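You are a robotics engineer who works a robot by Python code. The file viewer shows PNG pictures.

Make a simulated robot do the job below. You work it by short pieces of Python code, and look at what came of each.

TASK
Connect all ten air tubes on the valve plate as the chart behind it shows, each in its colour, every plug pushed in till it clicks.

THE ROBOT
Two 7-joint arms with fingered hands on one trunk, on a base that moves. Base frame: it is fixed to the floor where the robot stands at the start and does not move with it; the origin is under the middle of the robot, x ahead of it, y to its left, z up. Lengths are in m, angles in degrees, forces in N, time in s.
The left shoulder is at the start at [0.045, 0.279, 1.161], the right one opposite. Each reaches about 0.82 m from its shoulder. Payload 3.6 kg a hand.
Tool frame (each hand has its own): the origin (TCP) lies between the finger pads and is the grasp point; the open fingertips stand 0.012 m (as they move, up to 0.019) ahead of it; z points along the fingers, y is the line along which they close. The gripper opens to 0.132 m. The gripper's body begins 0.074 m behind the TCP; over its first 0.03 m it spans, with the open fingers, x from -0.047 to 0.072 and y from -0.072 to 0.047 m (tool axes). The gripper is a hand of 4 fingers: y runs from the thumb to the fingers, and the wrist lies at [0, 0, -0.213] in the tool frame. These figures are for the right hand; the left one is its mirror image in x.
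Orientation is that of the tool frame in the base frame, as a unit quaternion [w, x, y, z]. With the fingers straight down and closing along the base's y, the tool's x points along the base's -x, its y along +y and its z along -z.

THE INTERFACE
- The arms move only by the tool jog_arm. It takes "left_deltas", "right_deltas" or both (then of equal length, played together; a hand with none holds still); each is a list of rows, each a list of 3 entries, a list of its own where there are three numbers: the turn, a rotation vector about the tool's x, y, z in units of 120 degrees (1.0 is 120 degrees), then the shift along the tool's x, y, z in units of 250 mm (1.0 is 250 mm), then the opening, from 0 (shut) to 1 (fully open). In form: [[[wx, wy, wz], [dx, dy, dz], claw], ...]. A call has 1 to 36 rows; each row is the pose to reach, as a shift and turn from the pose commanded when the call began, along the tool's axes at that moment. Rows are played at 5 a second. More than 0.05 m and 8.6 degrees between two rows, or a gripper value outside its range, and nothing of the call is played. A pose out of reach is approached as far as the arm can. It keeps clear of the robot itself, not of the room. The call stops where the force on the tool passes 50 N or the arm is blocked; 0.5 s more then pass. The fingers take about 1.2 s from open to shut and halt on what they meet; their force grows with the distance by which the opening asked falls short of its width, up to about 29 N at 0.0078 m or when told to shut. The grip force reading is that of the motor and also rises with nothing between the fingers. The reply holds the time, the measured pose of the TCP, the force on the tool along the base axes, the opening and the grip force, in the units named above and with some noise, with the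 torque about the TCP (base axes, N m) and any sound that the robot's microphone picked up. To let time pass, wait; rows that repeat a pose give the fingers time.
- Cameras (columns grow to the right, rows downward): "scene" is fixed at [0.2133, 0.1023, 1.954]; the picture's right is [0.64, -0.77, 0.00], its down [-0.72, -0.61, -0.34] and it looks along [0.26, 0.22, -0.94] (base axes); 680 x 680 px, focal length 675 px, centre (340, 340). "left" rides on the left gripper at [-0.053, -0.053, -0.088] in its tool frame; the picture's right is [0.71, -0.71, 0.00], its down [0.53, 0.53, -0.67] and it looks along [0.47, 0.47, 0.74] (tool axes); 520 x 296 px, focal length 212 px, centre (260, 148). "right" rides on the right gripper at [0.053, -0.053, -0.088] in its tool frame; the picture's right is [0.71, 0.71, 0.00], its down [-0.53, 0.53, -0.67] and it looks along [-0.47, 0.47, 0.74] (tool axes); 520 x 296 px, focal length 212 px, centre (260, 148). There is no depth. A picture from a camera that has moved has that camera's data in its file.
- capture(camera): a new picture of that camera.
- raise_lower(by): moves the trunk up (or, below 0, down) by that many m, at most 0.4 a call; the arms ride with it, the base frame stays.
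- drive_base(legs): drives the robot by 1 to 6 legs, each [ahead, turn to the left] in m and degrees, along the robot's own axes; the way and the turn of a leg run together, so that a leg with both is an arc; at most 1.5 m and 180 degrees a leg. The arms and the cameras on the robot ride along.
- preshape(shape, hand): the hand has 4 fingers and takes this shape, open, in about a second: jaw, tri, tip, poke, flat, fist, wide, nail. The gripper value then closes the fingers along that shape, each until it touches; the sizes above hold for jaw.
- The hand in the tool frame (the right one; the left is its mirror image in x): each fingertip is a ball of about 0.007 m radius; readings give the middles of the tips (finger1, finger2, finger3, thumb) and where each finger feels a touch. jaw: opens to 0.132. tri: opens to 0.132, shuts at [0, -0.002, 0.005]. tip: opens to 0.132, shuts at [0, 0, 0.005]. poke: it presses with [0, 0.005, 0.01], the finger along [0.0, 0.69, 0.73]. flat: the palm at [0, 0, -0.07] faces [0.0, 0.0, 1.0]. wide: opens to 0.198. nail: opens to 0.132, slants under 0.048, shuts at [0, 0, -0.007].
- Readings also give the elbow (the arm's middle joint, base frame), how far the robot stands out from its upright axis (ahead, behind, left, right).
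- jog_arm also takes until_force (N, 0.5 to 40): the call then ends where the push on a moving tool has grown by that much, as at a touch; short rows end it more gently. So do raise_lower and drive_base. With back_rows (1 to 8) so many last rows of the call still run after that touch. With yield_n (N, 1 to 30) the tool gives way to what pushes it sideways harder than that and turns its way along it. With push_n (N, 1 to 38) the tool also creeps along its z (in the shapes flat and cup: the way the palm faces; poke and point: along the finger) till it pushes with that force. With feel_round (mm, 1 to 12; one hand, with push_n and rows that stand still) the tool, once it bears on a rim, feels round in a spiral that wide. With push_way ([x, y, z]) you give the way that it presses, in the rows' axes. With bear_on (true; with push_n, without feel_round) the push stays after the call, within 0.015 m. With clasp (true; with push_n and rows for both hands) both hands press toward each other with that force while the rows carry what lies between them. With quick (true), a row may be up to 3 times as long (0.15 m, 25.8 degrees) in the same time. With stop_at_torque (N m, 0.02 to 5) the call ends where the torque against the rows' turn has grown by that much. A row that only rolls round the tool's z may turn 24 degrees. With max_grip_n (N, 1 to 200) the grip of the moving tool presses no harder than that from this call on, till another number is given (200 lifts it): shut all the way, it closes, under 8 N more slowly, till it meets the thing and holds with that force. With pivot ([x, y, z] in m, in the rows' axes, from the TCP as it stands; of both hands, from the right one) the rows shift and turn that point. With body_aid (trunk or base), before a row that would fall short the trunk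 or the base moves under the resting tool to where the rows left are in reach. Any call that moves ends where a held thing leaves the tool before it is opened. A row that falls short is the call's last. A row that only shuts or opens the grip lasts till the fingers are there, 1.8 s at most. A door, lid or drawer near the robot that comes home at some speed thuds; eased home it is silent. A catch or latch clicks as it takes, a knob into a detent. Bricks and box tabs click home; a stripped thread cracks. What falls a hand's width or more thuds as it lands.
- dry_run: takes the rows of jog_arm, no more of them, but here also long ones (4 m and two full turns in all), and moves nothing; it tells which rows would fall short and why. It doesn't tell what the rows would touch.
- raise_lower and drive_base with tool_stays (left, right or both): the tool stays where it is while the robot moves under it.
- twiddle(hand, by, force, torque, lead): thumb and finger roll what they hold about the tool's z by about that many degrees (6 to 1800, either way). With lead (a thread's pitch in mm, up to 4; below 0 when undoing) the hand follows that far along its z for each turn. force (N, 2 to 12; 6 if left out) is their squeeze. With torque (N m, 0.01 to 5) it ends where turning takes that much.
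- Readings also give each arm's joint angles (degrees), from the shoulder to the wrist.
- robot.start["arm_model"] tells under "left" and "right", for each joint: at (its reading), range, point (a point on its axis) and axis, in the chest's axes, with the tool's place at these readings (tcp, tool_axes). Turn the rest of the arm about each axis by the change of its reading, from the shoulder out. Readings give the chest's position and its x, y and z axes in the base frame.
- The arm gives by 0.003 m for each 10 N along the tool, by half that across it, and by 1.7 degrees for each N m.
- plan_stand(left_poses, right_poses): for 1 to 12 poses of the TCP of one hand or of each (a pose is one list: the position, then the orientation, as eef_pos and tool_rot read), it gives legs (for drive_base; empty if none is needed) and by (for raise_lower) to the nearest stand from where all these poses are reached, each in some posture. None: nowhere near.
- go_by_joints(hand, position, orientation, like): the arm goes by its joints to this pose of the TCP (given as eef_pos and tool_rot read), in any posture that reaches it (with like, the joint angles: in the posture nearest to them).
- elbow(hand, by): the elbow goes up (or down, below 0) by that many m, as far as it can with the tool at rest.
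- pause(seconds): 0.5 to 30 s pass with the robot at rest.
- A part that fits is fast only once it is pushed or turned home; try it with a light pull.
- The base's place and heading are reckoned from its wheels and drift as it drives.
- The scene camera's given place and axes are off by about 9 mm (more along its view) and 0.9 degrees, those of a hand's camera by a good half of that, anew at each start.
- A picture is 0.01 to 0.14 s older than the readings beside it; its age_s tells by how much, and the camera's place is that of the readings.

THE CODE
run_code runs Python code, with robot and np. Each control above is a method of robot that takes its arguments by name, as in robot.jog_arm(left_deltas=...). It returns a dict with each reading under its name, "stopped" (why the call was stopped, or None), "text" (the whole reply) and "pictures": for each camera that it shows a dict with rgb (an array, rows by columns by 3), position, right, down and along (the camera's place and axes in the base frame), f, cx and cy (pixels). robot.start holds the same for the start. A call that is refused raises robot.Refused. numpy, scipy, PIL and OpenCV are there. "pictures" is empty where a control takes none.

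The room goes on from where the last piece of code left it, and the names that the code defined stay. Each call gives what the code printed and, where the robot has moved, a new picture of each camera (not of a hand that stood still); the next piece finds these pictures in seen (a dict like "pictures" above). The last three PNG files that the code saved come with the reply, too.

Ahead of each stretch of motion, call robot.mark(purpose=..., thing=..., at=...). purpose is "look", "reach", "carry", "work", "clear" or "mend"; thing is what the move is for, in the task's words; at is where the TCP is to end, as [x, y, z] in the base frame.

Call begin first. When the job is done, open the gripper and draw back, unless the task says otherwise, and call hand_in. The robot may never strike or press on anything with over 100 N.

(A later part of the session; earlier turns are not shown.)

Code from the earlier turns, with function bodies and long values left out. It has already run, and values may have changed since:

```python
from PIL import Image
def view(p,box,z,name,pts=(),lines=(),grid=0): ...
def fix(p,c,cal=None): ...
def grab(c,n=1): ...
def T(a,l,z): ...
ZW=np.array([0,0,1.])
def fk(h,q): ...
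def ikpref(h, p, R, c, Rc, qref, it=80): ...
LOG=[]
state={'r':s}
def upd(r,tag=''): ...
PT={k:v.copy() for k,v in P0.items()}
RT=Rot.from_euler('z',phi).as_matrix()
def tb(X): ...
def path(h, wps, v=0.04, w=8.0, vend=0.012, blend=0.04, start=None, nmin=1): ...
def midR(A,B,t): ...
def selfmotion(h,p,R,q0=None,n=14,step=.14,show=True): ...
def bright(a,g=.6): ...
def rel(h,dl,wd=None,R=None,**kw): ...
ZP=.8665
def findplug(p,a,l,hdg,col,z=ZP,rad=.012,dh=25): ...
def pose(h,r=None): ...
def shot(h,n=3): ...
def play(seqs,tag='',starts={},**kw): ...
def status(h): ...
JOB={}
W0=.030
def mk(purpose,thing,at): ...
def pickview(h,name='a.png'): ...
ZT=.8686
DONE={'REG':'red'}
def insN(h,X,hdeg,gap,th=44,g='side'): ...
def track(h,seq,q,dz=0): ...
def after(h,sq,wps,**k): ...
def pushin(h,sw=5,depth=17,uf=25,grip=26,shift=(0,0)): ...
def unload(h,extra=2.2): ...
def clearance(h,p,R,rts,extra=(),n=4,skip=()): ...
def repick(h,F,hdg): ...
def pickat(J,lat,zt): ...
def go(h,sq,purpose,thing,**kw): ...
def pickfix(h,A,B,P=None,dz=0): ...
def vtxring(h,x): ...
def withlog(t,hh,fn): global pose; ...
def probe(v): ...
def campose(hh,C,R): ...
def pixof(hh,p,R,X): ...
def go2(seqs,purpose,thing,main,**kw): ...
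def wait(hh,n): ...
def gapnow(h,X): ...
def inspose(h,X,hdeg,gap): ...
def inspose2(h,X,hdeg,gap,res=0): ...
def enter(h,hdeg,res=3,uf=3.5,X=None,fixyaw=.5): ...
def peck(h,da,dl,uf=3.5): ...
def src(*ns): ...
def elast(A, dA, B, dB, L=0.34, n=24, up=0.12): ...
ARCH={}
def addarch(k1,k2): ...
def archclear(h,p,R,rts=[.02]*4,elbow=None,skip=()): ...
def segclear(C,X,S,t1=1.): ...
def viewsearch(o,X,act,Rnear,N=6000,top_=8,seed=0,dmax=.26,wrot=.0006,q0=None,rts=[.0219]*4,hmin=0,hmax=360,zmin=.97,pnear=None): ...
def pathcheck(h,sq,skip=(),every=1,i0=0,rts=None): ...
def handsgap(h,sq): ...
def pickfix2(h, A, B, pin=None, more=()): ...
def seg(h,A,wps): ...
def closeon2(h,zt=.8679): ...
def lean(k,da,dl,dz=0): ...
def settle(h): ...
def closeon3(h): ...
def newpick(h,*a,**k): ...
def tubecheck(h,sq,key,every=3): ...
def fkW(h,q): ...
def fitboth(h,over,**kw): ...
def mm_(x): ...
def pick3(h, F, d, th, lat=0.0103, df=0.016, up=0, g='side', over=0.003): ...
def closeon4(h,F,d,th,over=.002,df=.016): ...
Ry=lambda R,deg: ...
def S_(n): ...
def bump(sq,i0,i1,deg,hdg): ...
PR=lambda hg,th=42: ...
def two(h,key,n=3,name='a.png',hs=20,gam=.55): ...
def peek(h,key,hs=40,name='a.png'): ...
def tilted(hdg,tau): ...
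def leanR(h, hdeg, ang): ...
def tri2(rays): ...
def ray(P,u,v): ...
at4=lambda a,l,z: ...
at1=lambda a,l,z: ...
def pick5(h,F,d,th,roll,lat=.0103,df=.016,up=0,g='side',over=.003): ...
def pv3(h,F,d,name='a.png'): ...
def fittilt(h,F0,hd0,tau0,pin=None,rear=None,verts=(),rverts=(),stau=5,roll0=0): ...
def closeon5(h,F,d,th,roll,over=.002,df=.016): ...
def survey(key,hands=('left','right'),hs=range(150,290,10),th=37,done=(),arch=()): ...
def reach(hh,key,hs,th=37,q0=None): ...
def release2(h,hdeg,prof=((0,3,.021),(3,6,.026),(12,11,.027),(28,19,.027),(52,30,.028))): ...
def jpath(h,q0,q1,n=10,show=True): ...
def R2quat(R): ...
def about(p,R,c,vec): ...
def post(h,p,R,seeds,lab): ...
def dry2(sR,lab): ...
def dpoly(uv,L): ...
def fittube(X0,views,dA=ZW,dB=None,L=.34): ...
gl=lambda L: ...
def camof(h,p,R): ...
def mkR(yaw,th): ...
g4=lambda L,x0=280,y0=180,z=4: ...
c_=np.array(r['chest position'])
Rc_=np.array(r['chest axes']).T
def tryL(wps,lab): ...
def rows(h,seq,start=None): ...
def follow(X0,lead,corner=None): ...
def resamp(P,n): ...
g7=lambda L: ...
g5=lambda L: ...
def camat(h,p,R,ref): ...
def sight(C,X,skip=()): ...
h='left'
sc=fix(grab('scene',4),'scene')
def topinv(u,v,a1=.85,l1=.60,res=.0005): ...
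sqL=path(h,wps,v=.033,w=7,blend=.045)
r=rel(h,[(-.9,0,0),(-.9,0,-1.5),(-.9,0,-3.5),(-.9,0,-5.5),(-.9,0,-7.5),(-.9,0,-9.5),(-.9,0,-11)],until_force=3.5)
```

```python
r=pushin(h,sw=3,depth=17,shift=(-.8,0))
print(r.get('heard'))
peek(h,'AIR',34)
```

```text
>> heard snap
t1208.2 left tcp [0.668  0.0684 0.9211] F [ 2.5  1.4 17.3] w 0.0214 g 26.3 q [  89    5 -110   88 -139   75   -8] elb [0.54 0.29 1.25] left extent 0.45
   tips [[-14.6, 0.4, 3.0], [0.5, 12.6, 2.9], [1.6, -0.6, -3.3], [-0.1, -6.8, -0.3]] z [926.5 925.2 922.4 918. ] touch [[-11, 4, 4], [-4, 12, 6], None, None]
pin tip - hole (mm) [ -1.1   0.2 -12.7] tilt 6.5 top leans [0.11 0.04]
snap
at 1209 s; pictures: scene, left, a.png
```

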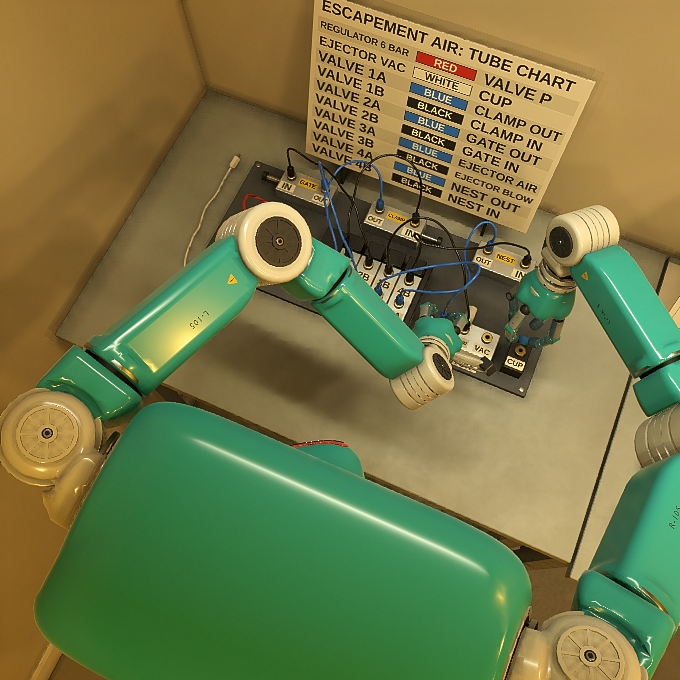

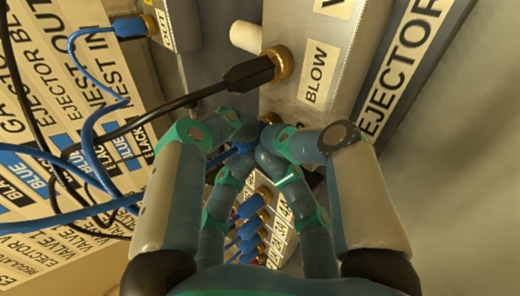

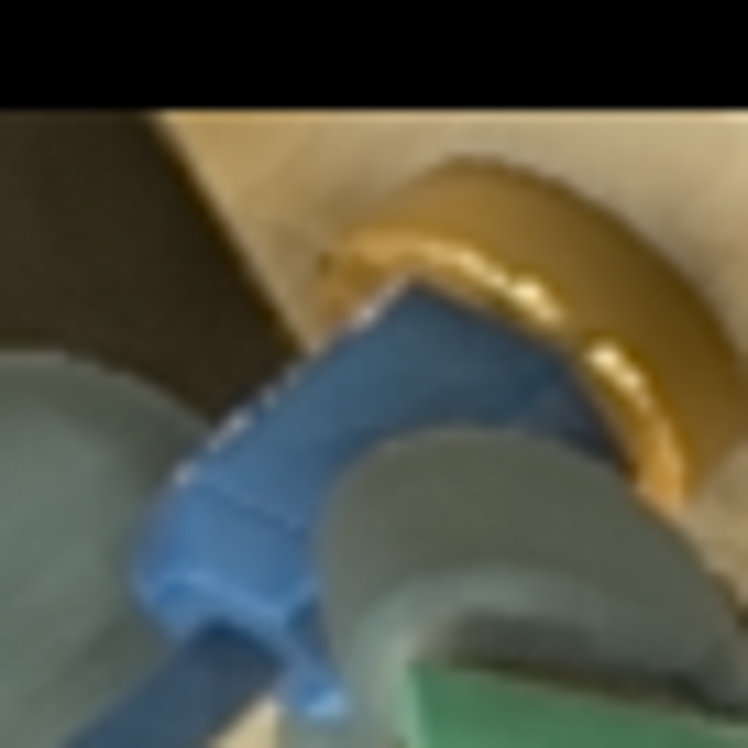

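```python
DONE['AIR']='blue'
r=unload(h,extra=2.5)
Fw,hw,v=findplug(sc,.502,.444,225,'white');Image.fromarray(v).save('b.png')
sc0=sc;sc=fix(grab('scene',3),'scene')
view(dict(rgb=bright(np.asarray(sc['rgb']),.7)),(350,200,570,400),5,'a.png')
```

```text
t1212.2 left tcp [0.6673 0.0673 0.9224] F [ 4.3 -0.8 -3.7] w 0.0214 g 25.8 q [  90    5 -110   89 -138   74   -9] elb [0.54 0.29 1.25] left extent 0.45
   tips [[-14.6, 0.4, 3.0], [0.5, 12.6, 2.9], [1.6, -0.6, -3.3], [-0.1, -6.8, -0.3]] z [927.6 926.3 923.7 919.3] touch [[-11, 2, 4], [-3, 12, 6], None, None]
plug face [0.5006 0.4451 0.8665] heading 230.0 fit 0.82
at 1214 s; pictures: scene, b.png, a.png
```

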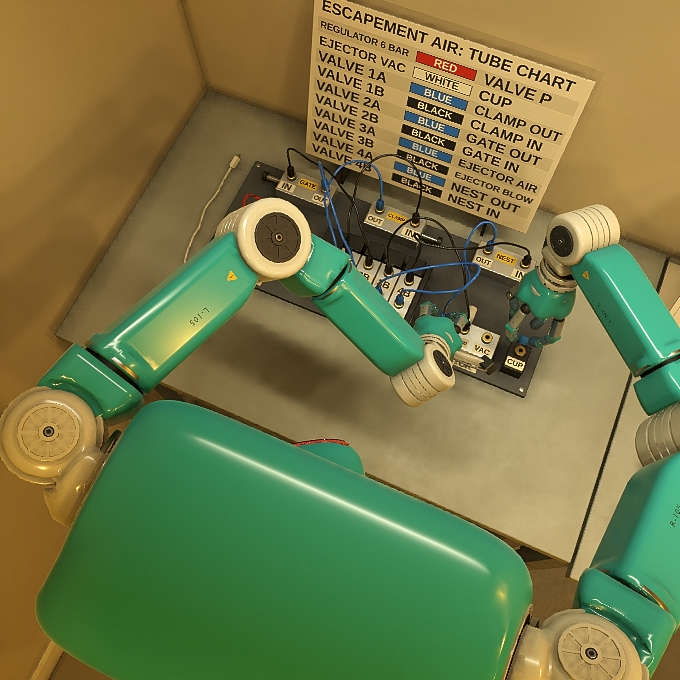

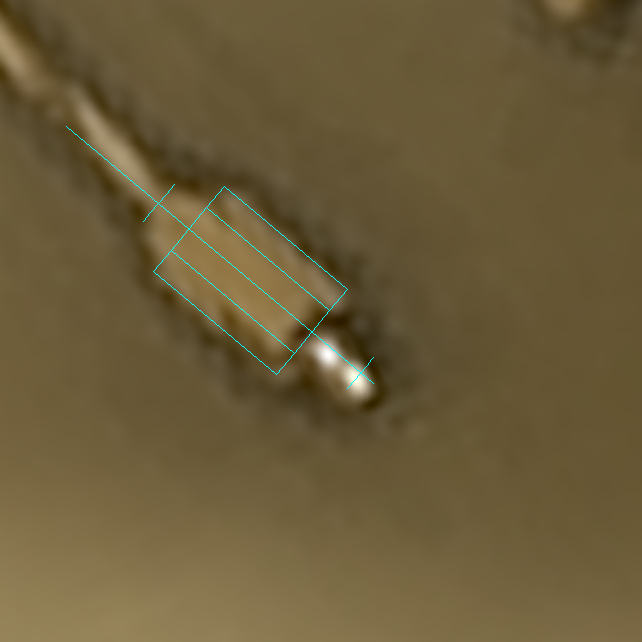

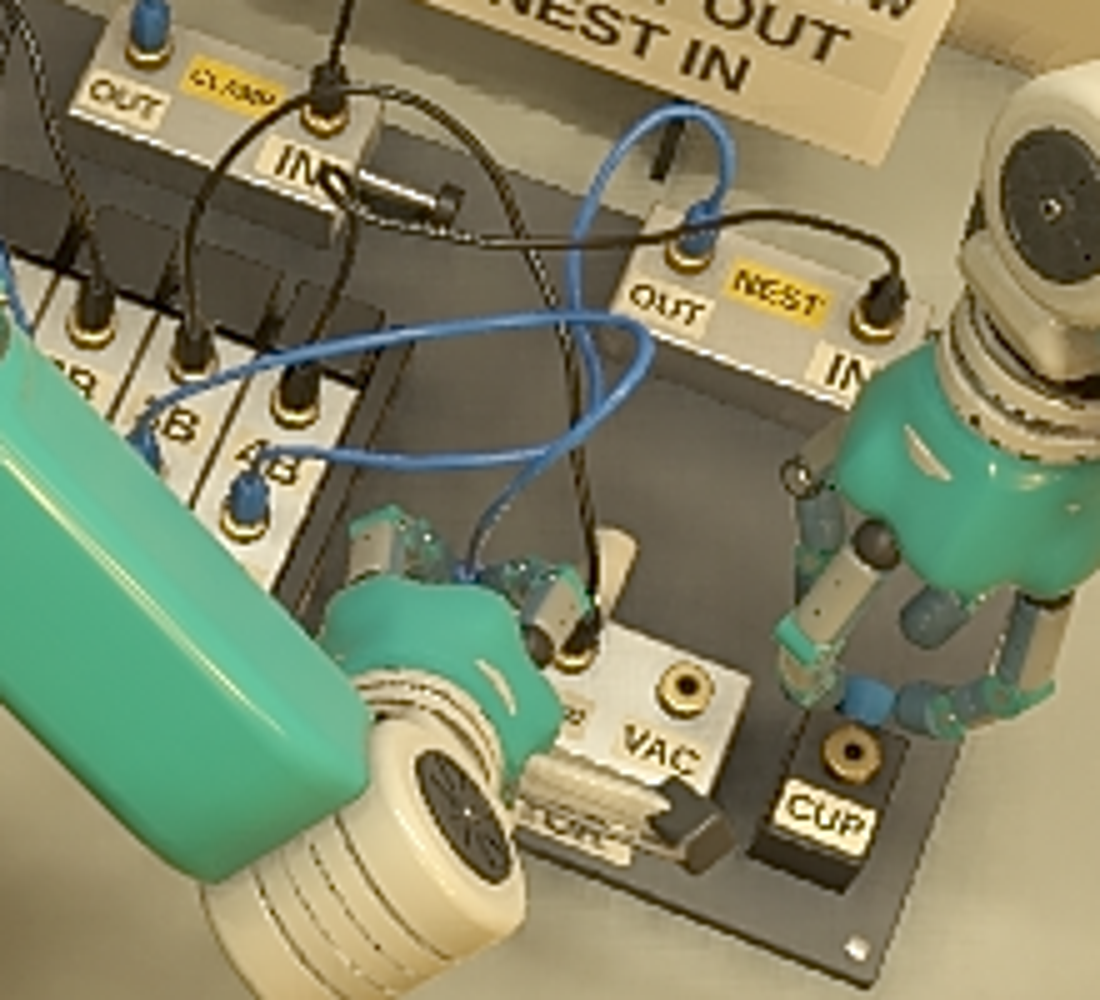

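```python
g5s=lambda L:[(350+u/5,200+v/5) for u,v in L]
X=elast(PT['A3']+[0,0,.0237],ZW,PT['AIR']+[0,0,.0237],ZW,L=.33)
Pl=fix(shot('left',2),'left')
X=fittube(X,[(sc,g5s([(160,405),(250,365),(350,342),(450,322),(560,316),(630,325),(650,350),(620,395),(560,445),(510,495),(475,550)]))],dA=ZW,dB=ZW,L=.33);ARCH['A3','AIR']=X;print((X@RT).round(3)[::2])
h='left';JOB[h]=dict(h=h,thing='white tube, first plug for EJECTOR VAC',ztouch=JOB[h].get('ztouch'))
Fw=T(.4995,.446,ZP);J=newpick(h,Fw,225,44,df=.0155);ph=pickat(J,.0155,ZT+.006);Rh=J['R'];p0,R0=pose(h)
sq0=release2(h,183)
wps=[(T(.56,.09,.975),midR(R0,Rh,.1),.028),(T(.50,.22,.975),midR(R0,Rh,.5),.028),(T(.485,.38,.94),midR(R0,Rh,.9),W0),(ph+[0,0,.02],Rh,W0),(ph,Rh,W0)]
sqL=after(h,sq0,wps)
Q,E,EL,M=track(h,sqL,np.array(state['r'][h+'_joint angles']))
for i in range(0,len(sqL),2):print(i,tb(sqL[i][0]).round(3),Q[i].round(),E[i].round(4),EL[i].round(2))
pathcheck(h,sqL,skip=('AIR',),i0=3)
q,e,P_=ikpref(h,ph,Rh,c_,Rc_,Q[-1],80)
for a,b,m in selfmotion(h,ph,Rh,q,n=10,show=False)[::2]:print(a.round(),np.round(b,3),round(m))
print(robot.dry_run(left_deltas=rows('left',sqL))['text'][:200])
pV,RV=insN(h,PT['VAC'],182,.008,40);pr,Rr_=pose('right')
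cvV=viewsearch('right',PT['VAC'],(pV,RV),[Rr_],N=20000,hmin=250,hmax=350,q0=np.array(state['r']['right_joint angles']),dmax=.22,zmin=.93,top_=6)
```

```text
[np.float64(0.7)]
[[0.681 0.185 0.93 ]
 [0.683 0.181 0.957]
 [0.686 0.168 0.981]
 [0.69  0.15  1.002]
 [0.696 0.13  1.019]
 [0.704 0.108 1.034]
 [0.714 0.084 1.042]
 [0.725 0.059 1.04 ]
 [0.731 0.042 1.02 ]
 [0.723 0.046 0.995]
 [0.708 0.058 0.975]
 [0.692 0.067 0.955]
 [0.681 0.069 0.93 ]]
0 [0.667 0.067 0.925] [  90.    5. -110.   89. -138.   74.   -9.] 0.0 [0.54 0.29 1.25]
2 [0.655 0.067 0.933] [  91.    5. -109.   92. -137.   76.   -7.] 0.0 [0.54 0.29 1.26]
4 [0.615 0.065 0.952] [  95.    5. -108.  100. -135.   81.   -2.] 0.0 [0.54 0.28 1.28]
6 [0.566 0.089 0.972] [ 100.   10. -107.  113. -127.   80.    7.] 0.0 [0.54 0.29 1.31]
8 [0.536 0.142 0.975] [ 101.   23. -108.  124. -121.   68.   11.] 0.0 [0.55 0.36 1.34]
10 [0.511 0.196 0.975] [ 100.   37. -111.  131. -115.   54.    7.] 0.0 [0.54 0.44 1.36]
12 [0.497 0.256 0.967] [  97.   53. -116.  131. -101.   41.  -12.] 0.0 [0.51 0.52 1.36]
14 [0.49  0.322 0.953] [  90.   66. -119.  124.  -72.   39.  -47.] 0.0 [0.47 0.59 1.34]
16 [0.488 0.39  0.936] [  82.   73. -119.  109.  -47.   50.  -77.] 0.0 [0.44 0.62 1.32]
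18 [0.503 0.441 0.914] [  75.   71. -118.   94.  -36.   61.  -90.] 0.0 [0.44 0.62 1.29]
20 [0.507 0.454 0.889] [  71.   68. -118.   86.  -34.   63.  -95.] 0.0 [0.44 0.62 1.27]
left 21 rows; err 0.0000 margin 11 elbow l 0.28..0.62 [(7.4, 'table', 'f1.0.0', 20), (24.1, 'knob', 'cam', 20), (25.4, 'ejector', 'f4.0.0', 3), (25.7, 'BLOW', 'f1.0.0', 3), (26, 'A3-AIR', 'f2.0.0', 3), (26, 'B3-BLOW', 'f1.0.8', 3)]
[  92.   47. -164.   85.   12.   58. -128.] [0.519 0.52  1.313] -17
[  90.   52. -156.   85.    2.   57. -121.] [0.505 0.544 1.311] -9
[  87.   57. -147.   85.   -8.   57. -113.] [0.49  0.566 1.304] 0
[  82.   61. -138.   86.  -17.   58. -107.] [0.474 0.585 1.295] 9
[  77.   65. -128.   86.  -26.   60. -100.] [0.458 0.602 1.283] 19
[  68.   69. -112.   86.  -37.   65.  -92.] [0.434 0.622 1.262] 35
[  61.   70. -101.   86.  -44.   68.  -88.] [0.419 0.631 1.245] 46
[ 53.  71. -89.  86. -50.  72. -84.] [0.404 0.638 1.227] 43
[ 46.  70. -78.  86. -56.  76. -81.] [0.39  0.642 1.208] 39
[ 38.  69. -66.  86. -62.  81. -78.] [0.376 0.644 1.187] 34
every row is in reach
left fingertips at the last pose, as now bent (base frame): [[0.36, 0.582, 0.881], [0.343, 0.591, 0.882], [0.348, 0.584, 0.894], [0.352, 0.577, 0.894]]
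0 cost 0.145 az 319 el 42 d 0.186 rot 9 [46. 66.] tcp [ 0.698 -0.127  0.96 ] z [-0.18 -0.1  -0.98] ('cup', 52.3, 'f4.0.0') ('B4-NI', 97, 'cam') [  65   37  -63   74 -102   98  -13] [ 0.52 -0.3   1.19]
1 cost 0.149 az 337 el 40 d 0.178 rot 22 [33. 63.] tcp [ 0.726 -0.118  0.955] z [-0.2  -0.18 -0.96] ('cup', 52.7, 'f4.0.0') ('B4-NI', 57, 'cam') [  69   29  -65   59 -105  100  -34] [ 0.54 -0.25  1.2 ]
2 cost 0.150 az 318 el 39 d 0.194 rot 16 [ 27. 115.] tcp [ 0.706 -0.137  0.958] z [-0.16 -0.2  -0.97] ('cup', 57.3, 'f4.0.0') ('B4-NI', 102, 'cam') [  66   36  -64   72 -107  100   -6] [ 0.52 -0.29  1.19]
3 cost 0.153 az 326 el 46 d 0.175 rot 32 [48. 29.] tcp [ 0.72  -0.121  0.945] z [-0.04  0.06 -1.  ] ('cup', 45.0, 'f4.0.0') ('B4-NI', 84, 'cam') [  60   40  -59   78 -105   87  -40] [ 0.5  -0.32  1.18]
4 cost 0.163 az 306 el 36 d 0.203 rot 10 [74. 60.] tcp [ 0.688 -0.14   0.952] z [-0.17  0.16 -0.97] ('cup', 54.3, 'f4.0.0') ('B4-NI', 133, 'f4.2.0') [ 57  45 -56  79 -95  89 -12] [ 0.49 -0.34  1.18]
5 cost 0.164 az 318 el 43 d 0.196 rot 18 [ 46. 110.] tcp [ 0.702 -0.131  0.965] z [-0.11 -0.19 -0.98] ('cup', 60.2, 'f4.0.0') ('B4-NI', 107, 'cam') [  65   37  -64   78 -108  100   -1] [ 0.52 -0.29  1.19]
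149 candidates {'ik': 5, 'chart': 2}
at 1218 s; pictures: scene
```

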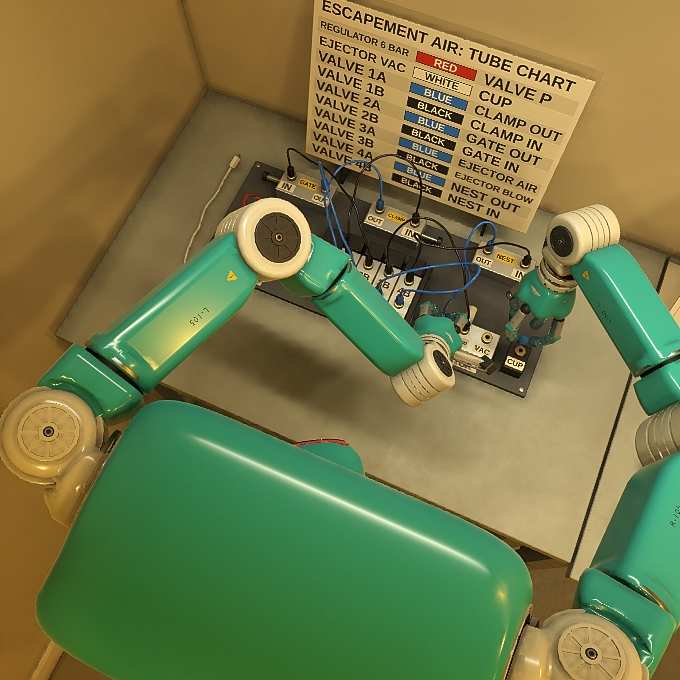

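```python
def elbmax(h,p,R,dz=0):
    W=p+R@[0,0,-.213];res=[]
    for q3 in (-140,-125,-110,-95,-80):
        q,e,P_=ikpref(h,p,R,c_+[0,0,dz],Rc_,np.array([75+(q3+118)*-.5,65,q3,86,-40,65,-95.]),80)
        res.append((round(q[2]),round(float(tb(P_[3])[1]),3)) if e<.002 else None)
    return res,q.round()
for dz in (0,.06,.1):
  for hg in (225,217,210):
    for th in (44,50):
        p,R=pick5(h,Fw,tilted(hg,0),th,0,.0125);print(dz,hg,th,*elbmax(h,p,R,dz),clearance(h,p,R,[.021]*4,n=3)[1:])
print([(round(float(tb(np.array(r_['left_elbow']))[1]),3),round(r_['stands out'][2]+.097,3),round(r_['left_joint angles'][2])) for t_,r_ in LOG if tb(np.array(r_['left_elbow']))[1]>.575][::2])
```

```text
0 225 44 [(-136, 0.587), (-124, 0.605), (-111, 0.62), (-97, 0.631), (-82, 0.638)] [ 48.  70. -82.  85. -54.  74. -83.] [('knob', 23.9, 'cam'), ('reg', 43.3, 'cam')]
0 225 50 [(-135, 0.581), (-123, 0.599), (-110, 0.613), (-96, 0.624), (-82, 0.63)] [ 47.  67. -82.  78. -49.  80. -87.] [('knob', 18.1, 'cam'), ('reg', 34.7, 'cam')]
0 217 44 [(-135, 0.575), (-124, 0.594), (-111, 0.61), (-97, 0.621), (-83, 0.629)] [ 50.  67. -83.  83. -58.  79. -86.] [('knob', 27.9, 'cam'), ('reg', 44.0, 'cam')]
0 217 50 [(-134, 0.568), (-123, 0.586), (-110, 0.601), (-97, 0.612), (-83, 0.618)] [ 49.  64. -83.  76. -53.  85. -90.] [('knob', 20.5, 'cam'), ('reg', 35.0, 'cam')]
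0 210 44 [(-135, 0.565), (-123, 0.584), (-111, 0.6), (-97, 0.612), (-83, 0.62)] [ 51.  64. -83.  82. -61.  82. -89.] [('knob', 35.2, 'cam'), ('reg', 45.8, 'cam')]
0 210 50 [(-134, 0.557), (-122, 0.575), (-110, 0.59), (-97, 0.601), (-83, 0.608)] [ 51.  61. -83.  75. -57.  88. -93.] [('knob', 27.3, 'cam'), ('reg', 36.4, 'cam')]
0.06 225 44 [(-133, 0.571), (-122, 0.588), (-110, 0.601), (-97, 0.612), (-83, 0.618)] [ 44.  62. -83.  74. -55.  73. -88.] [('knob', 23.9, 'cam'), ('reg', 43.3, 'cam')]
0.06 225 50 [(-132, 0.563), (-121, 0.578), (-109, 0.591), (-96, 0.6), (-83, 0.605)] [ 44.  58. -83.  65. -51.  80. -94.] [('knob', 18.1, 'cam'), ('reg', 34.7, 'cam')]
0.06 217 44 [(-133, 0.559), (-122, 0.576), (-110, 0.59), (-97, 0.6), (-84, 0.607)] [ 46.  59. -84.  72. -59.  77. -92.] [('knob', 27.9, 'cam'), ('reg', 44.0, 'cam')]
0.06 217 50 [(-132, 0.549), (-121, 0.564), (-109, 0.577), (-97, 0.586), (-84, 0.592)] [ 46.  55. -84.  63. -55.  84. -97.] [('knob', 20.5, 'cam'), ('reg', 35.0, 'cam')]
0.06 210 44 [(-133, 0.548), (-122, 0.565), (-110, 0.58), (-97, 0.59), (-84, 0.597)] [ 47.  57. -84.  71. -62.  80. -95.] [('knob', 35.2, 'cam'), ('reg', 45.8, 'cam')]
0.06 210 50 [(-132, 0.537), (-121, 0.553), (-109, 0.565), (-97, 0.575), (-84, 0.58)] [ 47.  52. -84.  62. -59.  87. -99.] [('knob', 27.3, 'cam'), ('reg', 36.4, 'cam')]
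0.1 225 44 [(-132, 0.557), (-121, 0.571), (-109, 0.584), (-96, 0.593), (-84, 0.598)] [ 42.  55. -84.  64. -56.  73. -93.] [('knob', 23.9, 'cam'), ('reg', 43.3, 'cam')]
0.1 225 50 [(-131, 0.545), (-120, 0.558), (-108, 0.568), (-96, 0.576), (-84, 0.58)] [ 42.  51. -84.  54. -51.  81. -99.] [('knob', 18.1, 'cam'), ('reg', 34.7, 'cam')]
0.1 217 44 [(-131, 0.544), (-121, 0.559), (-109, 0.571), (-97, 0.58), (-84, 0.586)] [ 43.  53. -84.  62. -59.  77. -96.] [('knob', 27.9, 'cam'), ('reg', 44.0, 'cam')]
0.1 217 50 [(-131, 0.531), (-120, 0.543), (-108, 0.554), (-96, 0.561), (-84, 0.565)] [  43.   48.  -84.   51.  -56.   85. -102.] [('knob', 20.5, 'cam'), ('reg', 35.0, 'cam')]
0.1 210 44 [(-131, 0.533), (-121, 0.548), (-109, 0.56), (-97, 0.57), (-85, 0.575)] [ 45.  50. -85.  61. -63.  80. -99.] [('knob', 35.2, 'cam'), ('reg', 45.8, 'cam')]
0.1 210 50 [(-131, 0.518), (-120, 0.53), (-109, 0.541), (-97, 0.548), (-85, 0.552)] [  45.   45.  -85.   49.  -60.   88. -105.] [('knob', 27.3, 'cam'), ('reg', 36.4, 'cam')]
[(0.604, 0.673, -72), (0.602, 0.673, -72), (0.602, 0.673, -72), (0.602, 0.673, -72), (0.602, 0.673, -72), (0.588, 0.657, -82), (0.582, 0.655, -85), (0.584, 0.662, -96), (0.58, 0.652, -89), (0.58, 0.652, -89), (0.578, 0.65, -90), (0.597, 0.669, -81)]
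at 1218 s; pictures: none, as the robot has not moved
```

```python
J=newpick(h,Fw,225,46,df=.0155,yaw=-8);ph=pickat(J,.0155,ZT+.006);Rh=J['R']
p0,R0=pose(h);sq0=release2(h,183,prof=((0,3,.021),(3,6,.026),(12,11,.027),(28,20,.028),(52,36,.03),(78,55,.03),(92,66,.03)))
Q,E,EL,M=track(h,sq0,np.array(state['r'][h+'_joint angles']));qa=Q[-1]
for up in (.03,):
  for q3 in (-134,):
    qb,e,P_=ikpref(h,ph+[0,0,up],Rh,c_,Rc_,np.array([84,58,q3,88,-20,62,-108.]),80);print(qb.round(),e,tb(P_[3]).round(3))
    out=jpath(h,qa,qb,n=10,show=False)
    for t,(p,R,_) in zip(np.linspace(0,1,11),out):
        q=qa+(qb-qa)*t;x,Rr,P,A=fk(h,np.radians(q));el=Rc_@P[3]+c_
        print(q.round(),tb(p).round(3),'z',tb(R[:,2]).round(2),'elb',tb(el).round(3),archclear(h,p,R,[.022]*4,el)[:1],clearance(h,p,R,[.022]*4,n=1))
```

```text
[  85.   62. -136.   86.  -23.   65. -106.] 1.1935000990486101e-16 [0.476 0.583 1.31 ]
[ 101.    4. -106.  109. -129.   86.    4.] [0.575 0.062 0.988] z [ 0.7   0.04 -0.72] elb [0.536 0.263 1.312] [('B3-BLOW', 96, 'f1.0.0')] [('BLOW', 99.6, 'f1.0.0')]
[  99.   10. -109.  106. -119.   84.   -7.] [0.595 0.131 0.967] z [ 0.57  0.25 -0.78] elb [0.546 0.295 1.312] [('A3-AIR', 69, 'f2.1.0')] [('A4', 70.2, 'f1.0.0')]
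[  98.   16. -112.  104. -108.   82.  -18.] [0.6   0.197 0.949] z [ 0.39  0.41 -0.82] elb [0.553 0.329 1.312] [('A3-AIR', 49, 'f1.1.0')] [('valve', 47.8, 'f1.0.0')]
[  96.   21. -115.  102.  -97.   80.  -29.] [0.593 0.257 0.936] z [ 0.17  0.51 -0.84] elb [0.556 0.363 1.312] [('A2-GO', 50, 'f1.1.8')] [('valve', 37.3, 'f1.1.0')]
[  95.   27. -118.  100.  -87.   78.  -40.] [0.576 0.308 0.927] z [-0.06  0.54 -0.84] elb [0.555 0.397 1.311] [('A1-CO', 56, 'f1.2.0')] [('valve', 38.2, 'f1.1.0')]
[  93.   33. -121.   97.  -76.   76.  -51.] [0.555 0.348 0.921] z [-0.29  0.48 -0.83] elb [0.551 0.431 1.31 ] [('REG-P', 57, 'palm')] [('table', 38.7, 'f1.0.0')]
[  91.   39. -124.   95.  -66.   74.  -62.] [0.534 0.378 0.918] z [-0.48  0.36 -0.8 ] elb [0.542 0.464 1.309] [('REG-P', 36, 'palm')] [('table', 33.9, 'f1.0.0')]
[  90.   45. -127.   93.  -55.   72.  -73.] [0.517 0.4   0.917] z [-0.61  0.19 -0.77] elb [0.531 0.496 1.309] [('REG-P', 5, 'palm')] [('table', 31.3, 'f1.1.0')]
[  88.   50. -130.   91.  -44.   70.  -84.] [0.506 0.417 0.917] z [-0.68 -0.02 -0.73] elb [0.516 0.527 1.308] [('REG-P', 0, 'palm')] [('table', 31.0, 'f1.1.0')]
[  87.   56. -133.   88.  -34.   67.  -95.] [0.503 0.435 0.917] z [-0.66 -0.24 -0.71] elb [0.497 0.556 1.309] [('REG-P', 34, 'palm')] [('table', 32.4, 'f1.1.0')]
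[  85.   62. -136.   86.  -23.   65. -106.] [0.506 0.455 0.917] z [-0.57 -0.43 -0.69] elb [0.476 0.583 1.31 ] [('REG-P', 60, 'cam')] [('table', 34.8, 'f1.0.0')]
at 1218 s; pictures: none, as the robot has not moved
```

```python
pv_,Rv_=cvV[0]
sqR=path('right',[(pv_,Rv_,None)],v=.025,w=4,nmin=6);pathcheck('right',sqR)
sq0=release2(h,183,prof=((0,3,.021),(3,6,.026),(12,11,.027),(28,20,.028),(52,36,.03),(78,55,.03),(92,66,.03)))
r=go2({'left':sq0,'right':sqR},'clear','blue tube at EJECTOR AIR','left',max_grip_n=7)
if r and not r['stopped']:
    pj=ph+T(-.014,-.004,.045)
    qa=np.array(r['left_joint angles']);qb,e,P_=ikpref(h,pj,Rh,c_,Rc_,np.array([86,60,-136,90,-22,62,-106.]),80);print(qb.round(),tb(P_[3]).round(3))
    worst=[]
    for t in np.linspace(0,1,21):
        q=qa+(qb-qa)*t;p,R=fkW(h,q);x,Rr,P,A=fk(h,np.radians(q));el=Rc_@P[3]+c_
        worst.append((archclear(h,p,R,[.022]*4,el)[0][1],clearance(h,p,R,[.022]*4,n=1)[0][1],tb(el)[1]))
    worst=np.array(worst);print(worst[:,0].min(),worst[:,1].min(),worst[:,2].max())
    if worst[:,0].min()>8 and worst[:,1].min()>20 and worst[:,2].max()<.6:
        mk('reach',JOB[h]['thing'],pj)
        r=upd(robot.go_by_joints(hand=h,position=[float(x) for x in pj],orientation=[float(x) for x in R2quat(Rh)],like=[float(x) for x in qb]),'');print(r['stopped']);status(h)
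        pickview(h)
```

```text
right 6 rows; err 0.0000 margin 14 elbow l -0.30..-0.26 [(48.1, 'CUP', 'f4.0.0', 2), (50.9, 'cup', 'f4.0.0', 3), (61.7, 'ejector', 'f4.0.0', 0), (63, 'A3-AIR', 'f4.2.0', 0), (66, 'B4-NI', 'cam', 0), (70, 'B3-BLOW', 'f4.1.0', 0)]
left rows 7 err 0.0 margins [ 69.  27.  37.  35.  26.  29. 163.] elbow l 0.264 0.29
right rows 7 err 0.0 margins [104.  54.  84.  67.  61.  15. 159.] elbow l -0.296 -0.263
hands apart 0.04
t1221.9 left tcp [0.5742 0.0637 0.99  ] F [-0.1 -0.9 -0.8] w 0.0298 g 0.0 q [  97    5 -102  109 -132   90    1] elb [0.54 0.28 1.29] left extent 0.45
   tips [[-21.5, 0.2, 6.1], [-0.6, 22.4, 4.9], [22.1, 0.5, 4.7], [-0.3, -21.2, 4.5]] z [996.2 997.8 976.1 976.4] touch []
[  88.   65. -138.   92.  -24.   63. -105.] [0.468 0.588 1.327]
16.0 40.1 0.5884576510046028
None
t1224.7 left tcp [0.4944 0.4506 0.9342] F [ 1.1 -0.3  0. ] w 0.0298 g 0.0 q [  87   67 -134   92  -28   65 -102] elb [0.46 0.6  1.32] left extent 0.673
   tips [[-21.5, 0.2, 6.1], [-0.6, 22.4, 4.9], [22.1, 0.5, 4.7], [0.0, -21.9, 5.2]] z [919.  919.1 942.  941.8] touch []
at 1225 s; pictures: scene, right, left, a.png
```

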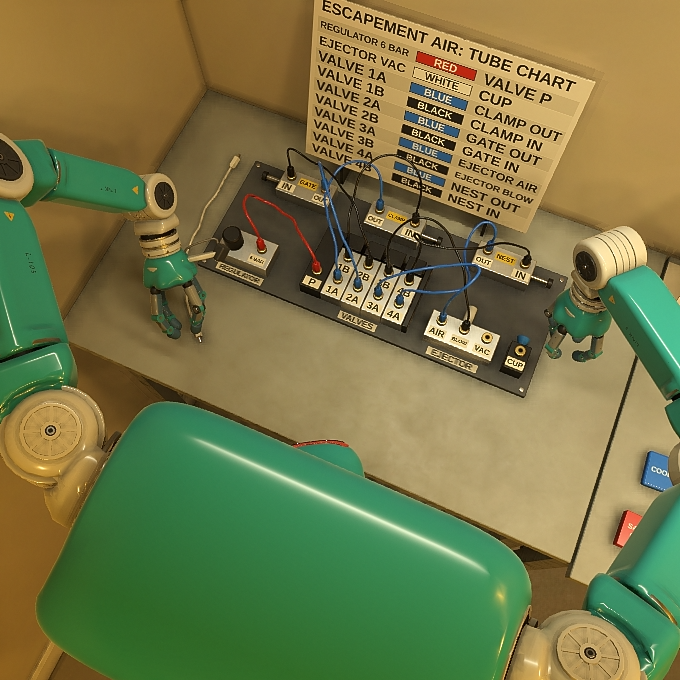

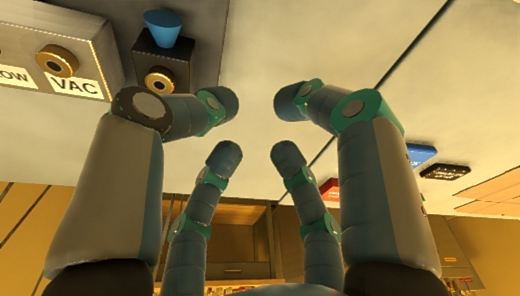

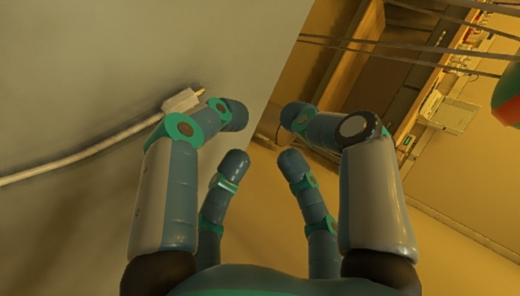

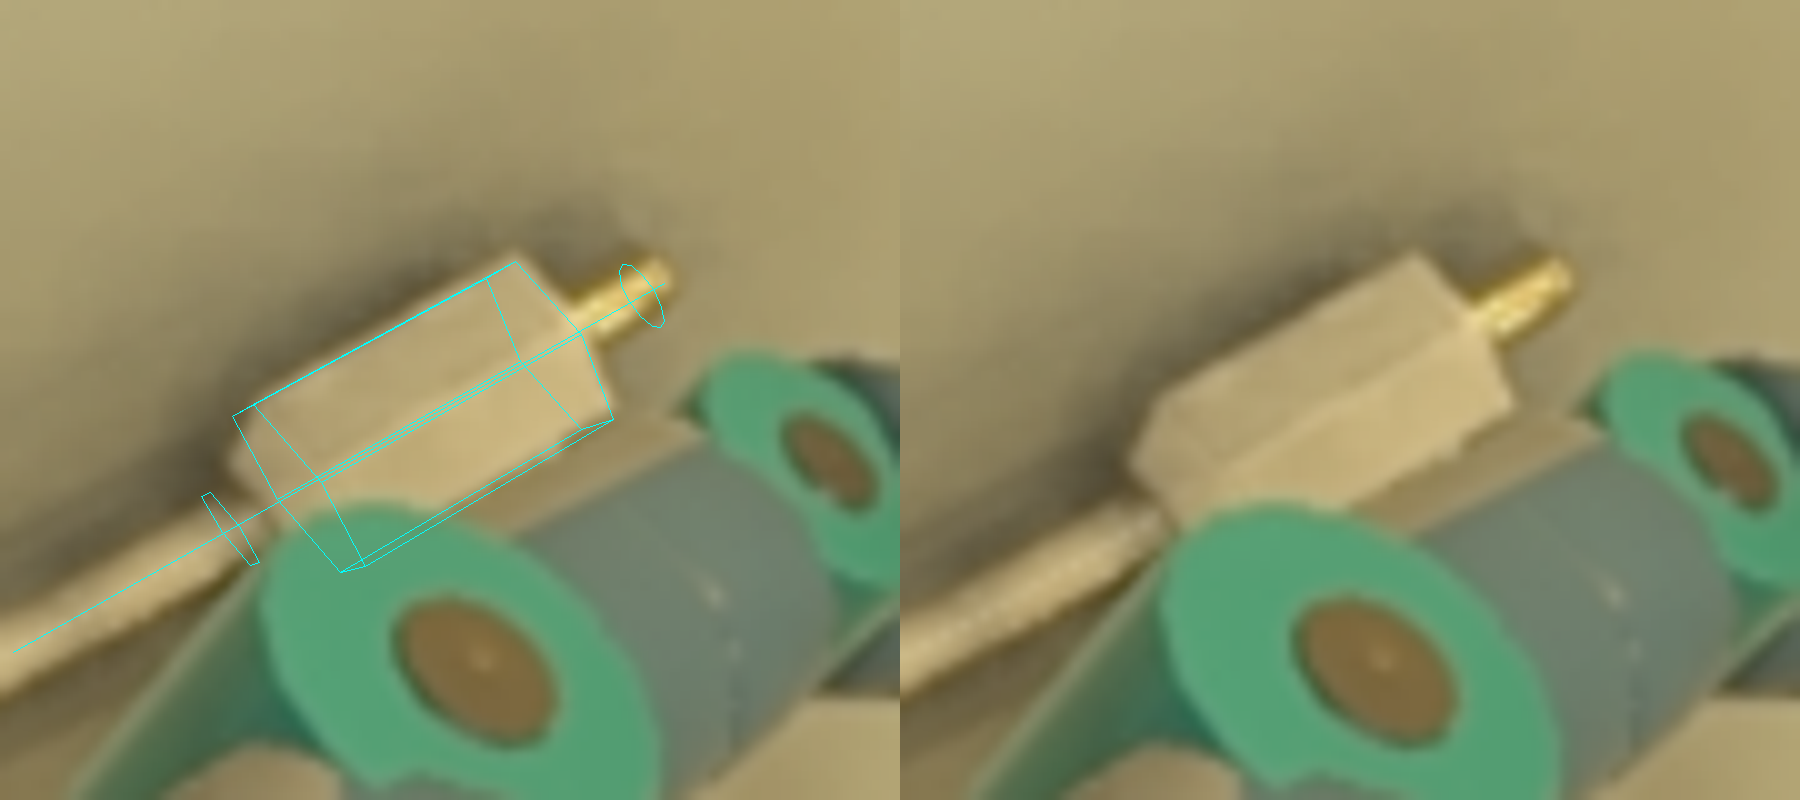

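```python
J=newpick(h,Fw+T(.0005,-.0006,0),224.5,46,df=.0155,yaw=-7.5)
sq=path(h,[(pickat(J,.0155,.885),J['R'],W0),(pickat(J,.0155,.8745),J['R'],W0)],v=.02,blend=.02)
mk('reach',J['thing'],pickat(J,.0155,.868));r=play({h:sq},max_grip_n=7);status(h)
if not r['stopped'] and r['stands out'][2]+.097<.682:settle(h)
```

```text
t1225.8 left tcp [0.5071 0.4548 0.8881] F [-0.2  0.8  0. ] w 0.0298 g 0.1 q [  75   63 -124   82  -31   67 -102] elb [0.47 0.6  1.27] left extent 0.669
   tips [[-21.5, 0.2, 6.1], [-0.6, 22.4, 4.9], [22.1, 0.5, 4.7], [0.0, -21.9, 5.2]] z [872.9 873.  895.8 895.7] touch []
  >> stopped in row 7 (left hand): the force on the tool changed by as much as was asked; the commanded pose now lies on the row's line, as far along as the tool got
t1227.8 left tcp [0.5086 0.454  0.8824] F [ 0.7 -0.2 -0.2] w 0.0297 g 0.0 q [  74   62 -124   81  -31   67 -103] elb [0.46 0.59 1.27] left extent 0.667
   tips [[-21.0, -0.4, 4.7], [0.1, 20.4, 4.5], [22.1, 0.5, 4.7], [0.0, -21.9, 5.2]] z [868.7 869.  890.1 890. ] touch []
tip z at touch 0.8678
at 1228 s; pictures: scene, left, a.png
```

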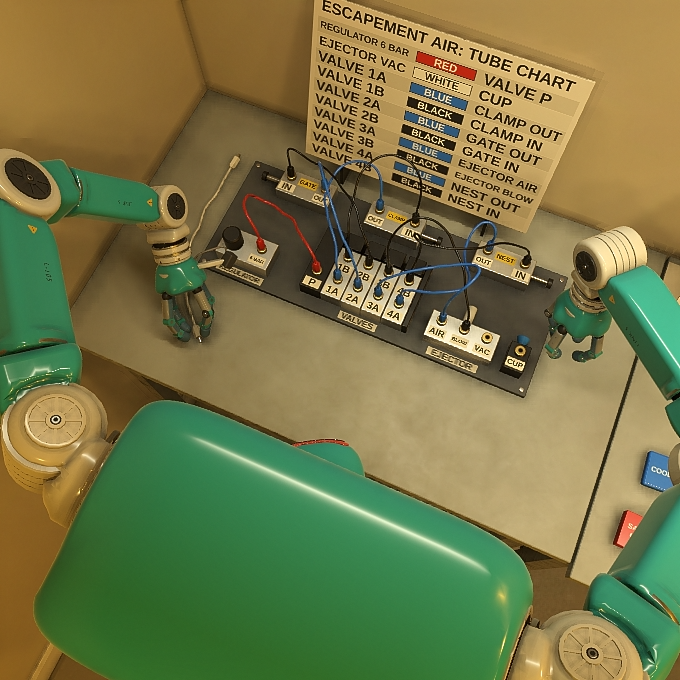

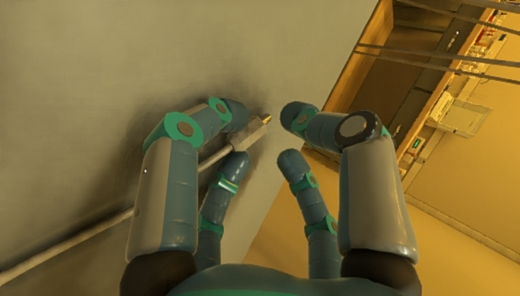

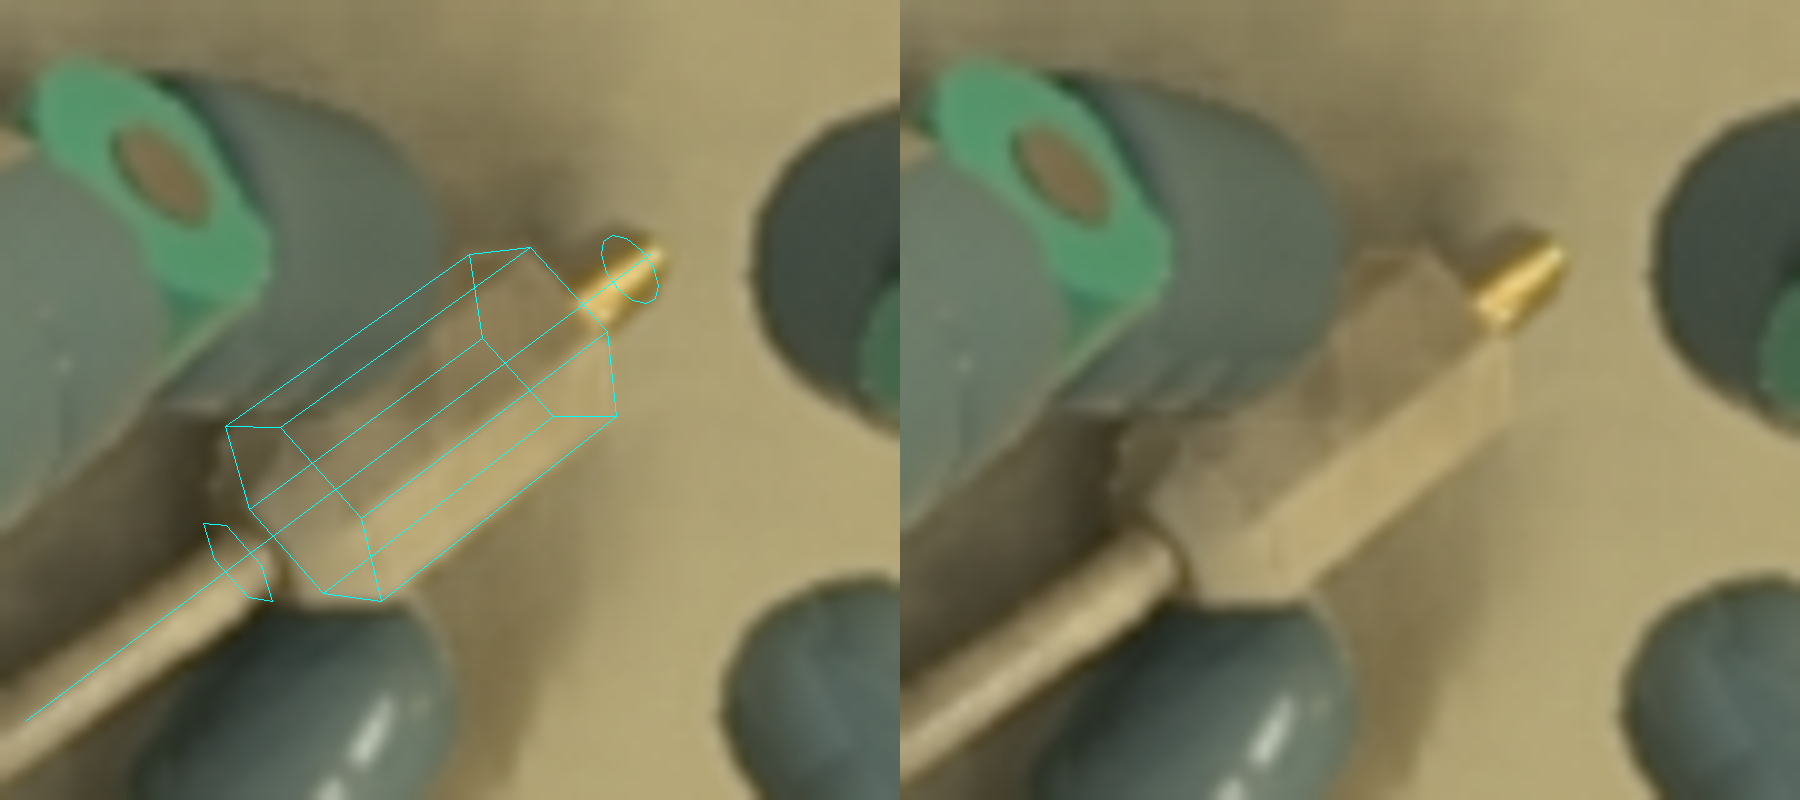

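```python
F,hg=pickfix(h,(388,602),(608,412));print(tb(F),hg)
J=repick(h,F,hg);print(J['hdg'],J['yaw']);J['ztouch']=.8674
r=closeon3(h)
```

```text
axial -0.4 far -0.6 yaw 2.7 [-0.3  0.1  0.4 -0.1  0.1]
[0.5007 0.4453 0.8665] 227.20831431696342
227.20831431696342 -10.208314316963424
t1233.8 left tcp [0.508  0.4538 0.8785] F [0.  0.2 1.5] w 0.0081 g 7.0 q [  73   61 -124   80  -31   67 -102] elb [0.47 0.59 1.26] left extent 0.666
   tips [[-13.6, -0.2, 2.6], [0.9, 14.0, 3.2], [5.1, 0.1, 4.3], [-0.3, -5.9, 5.2]] z [869.8 869.7 878.1 877.7] touch [[-12, 4, 7], [-4, 13, 6], None, None]
at 1235 s; pictures: scene, left, a.png
```

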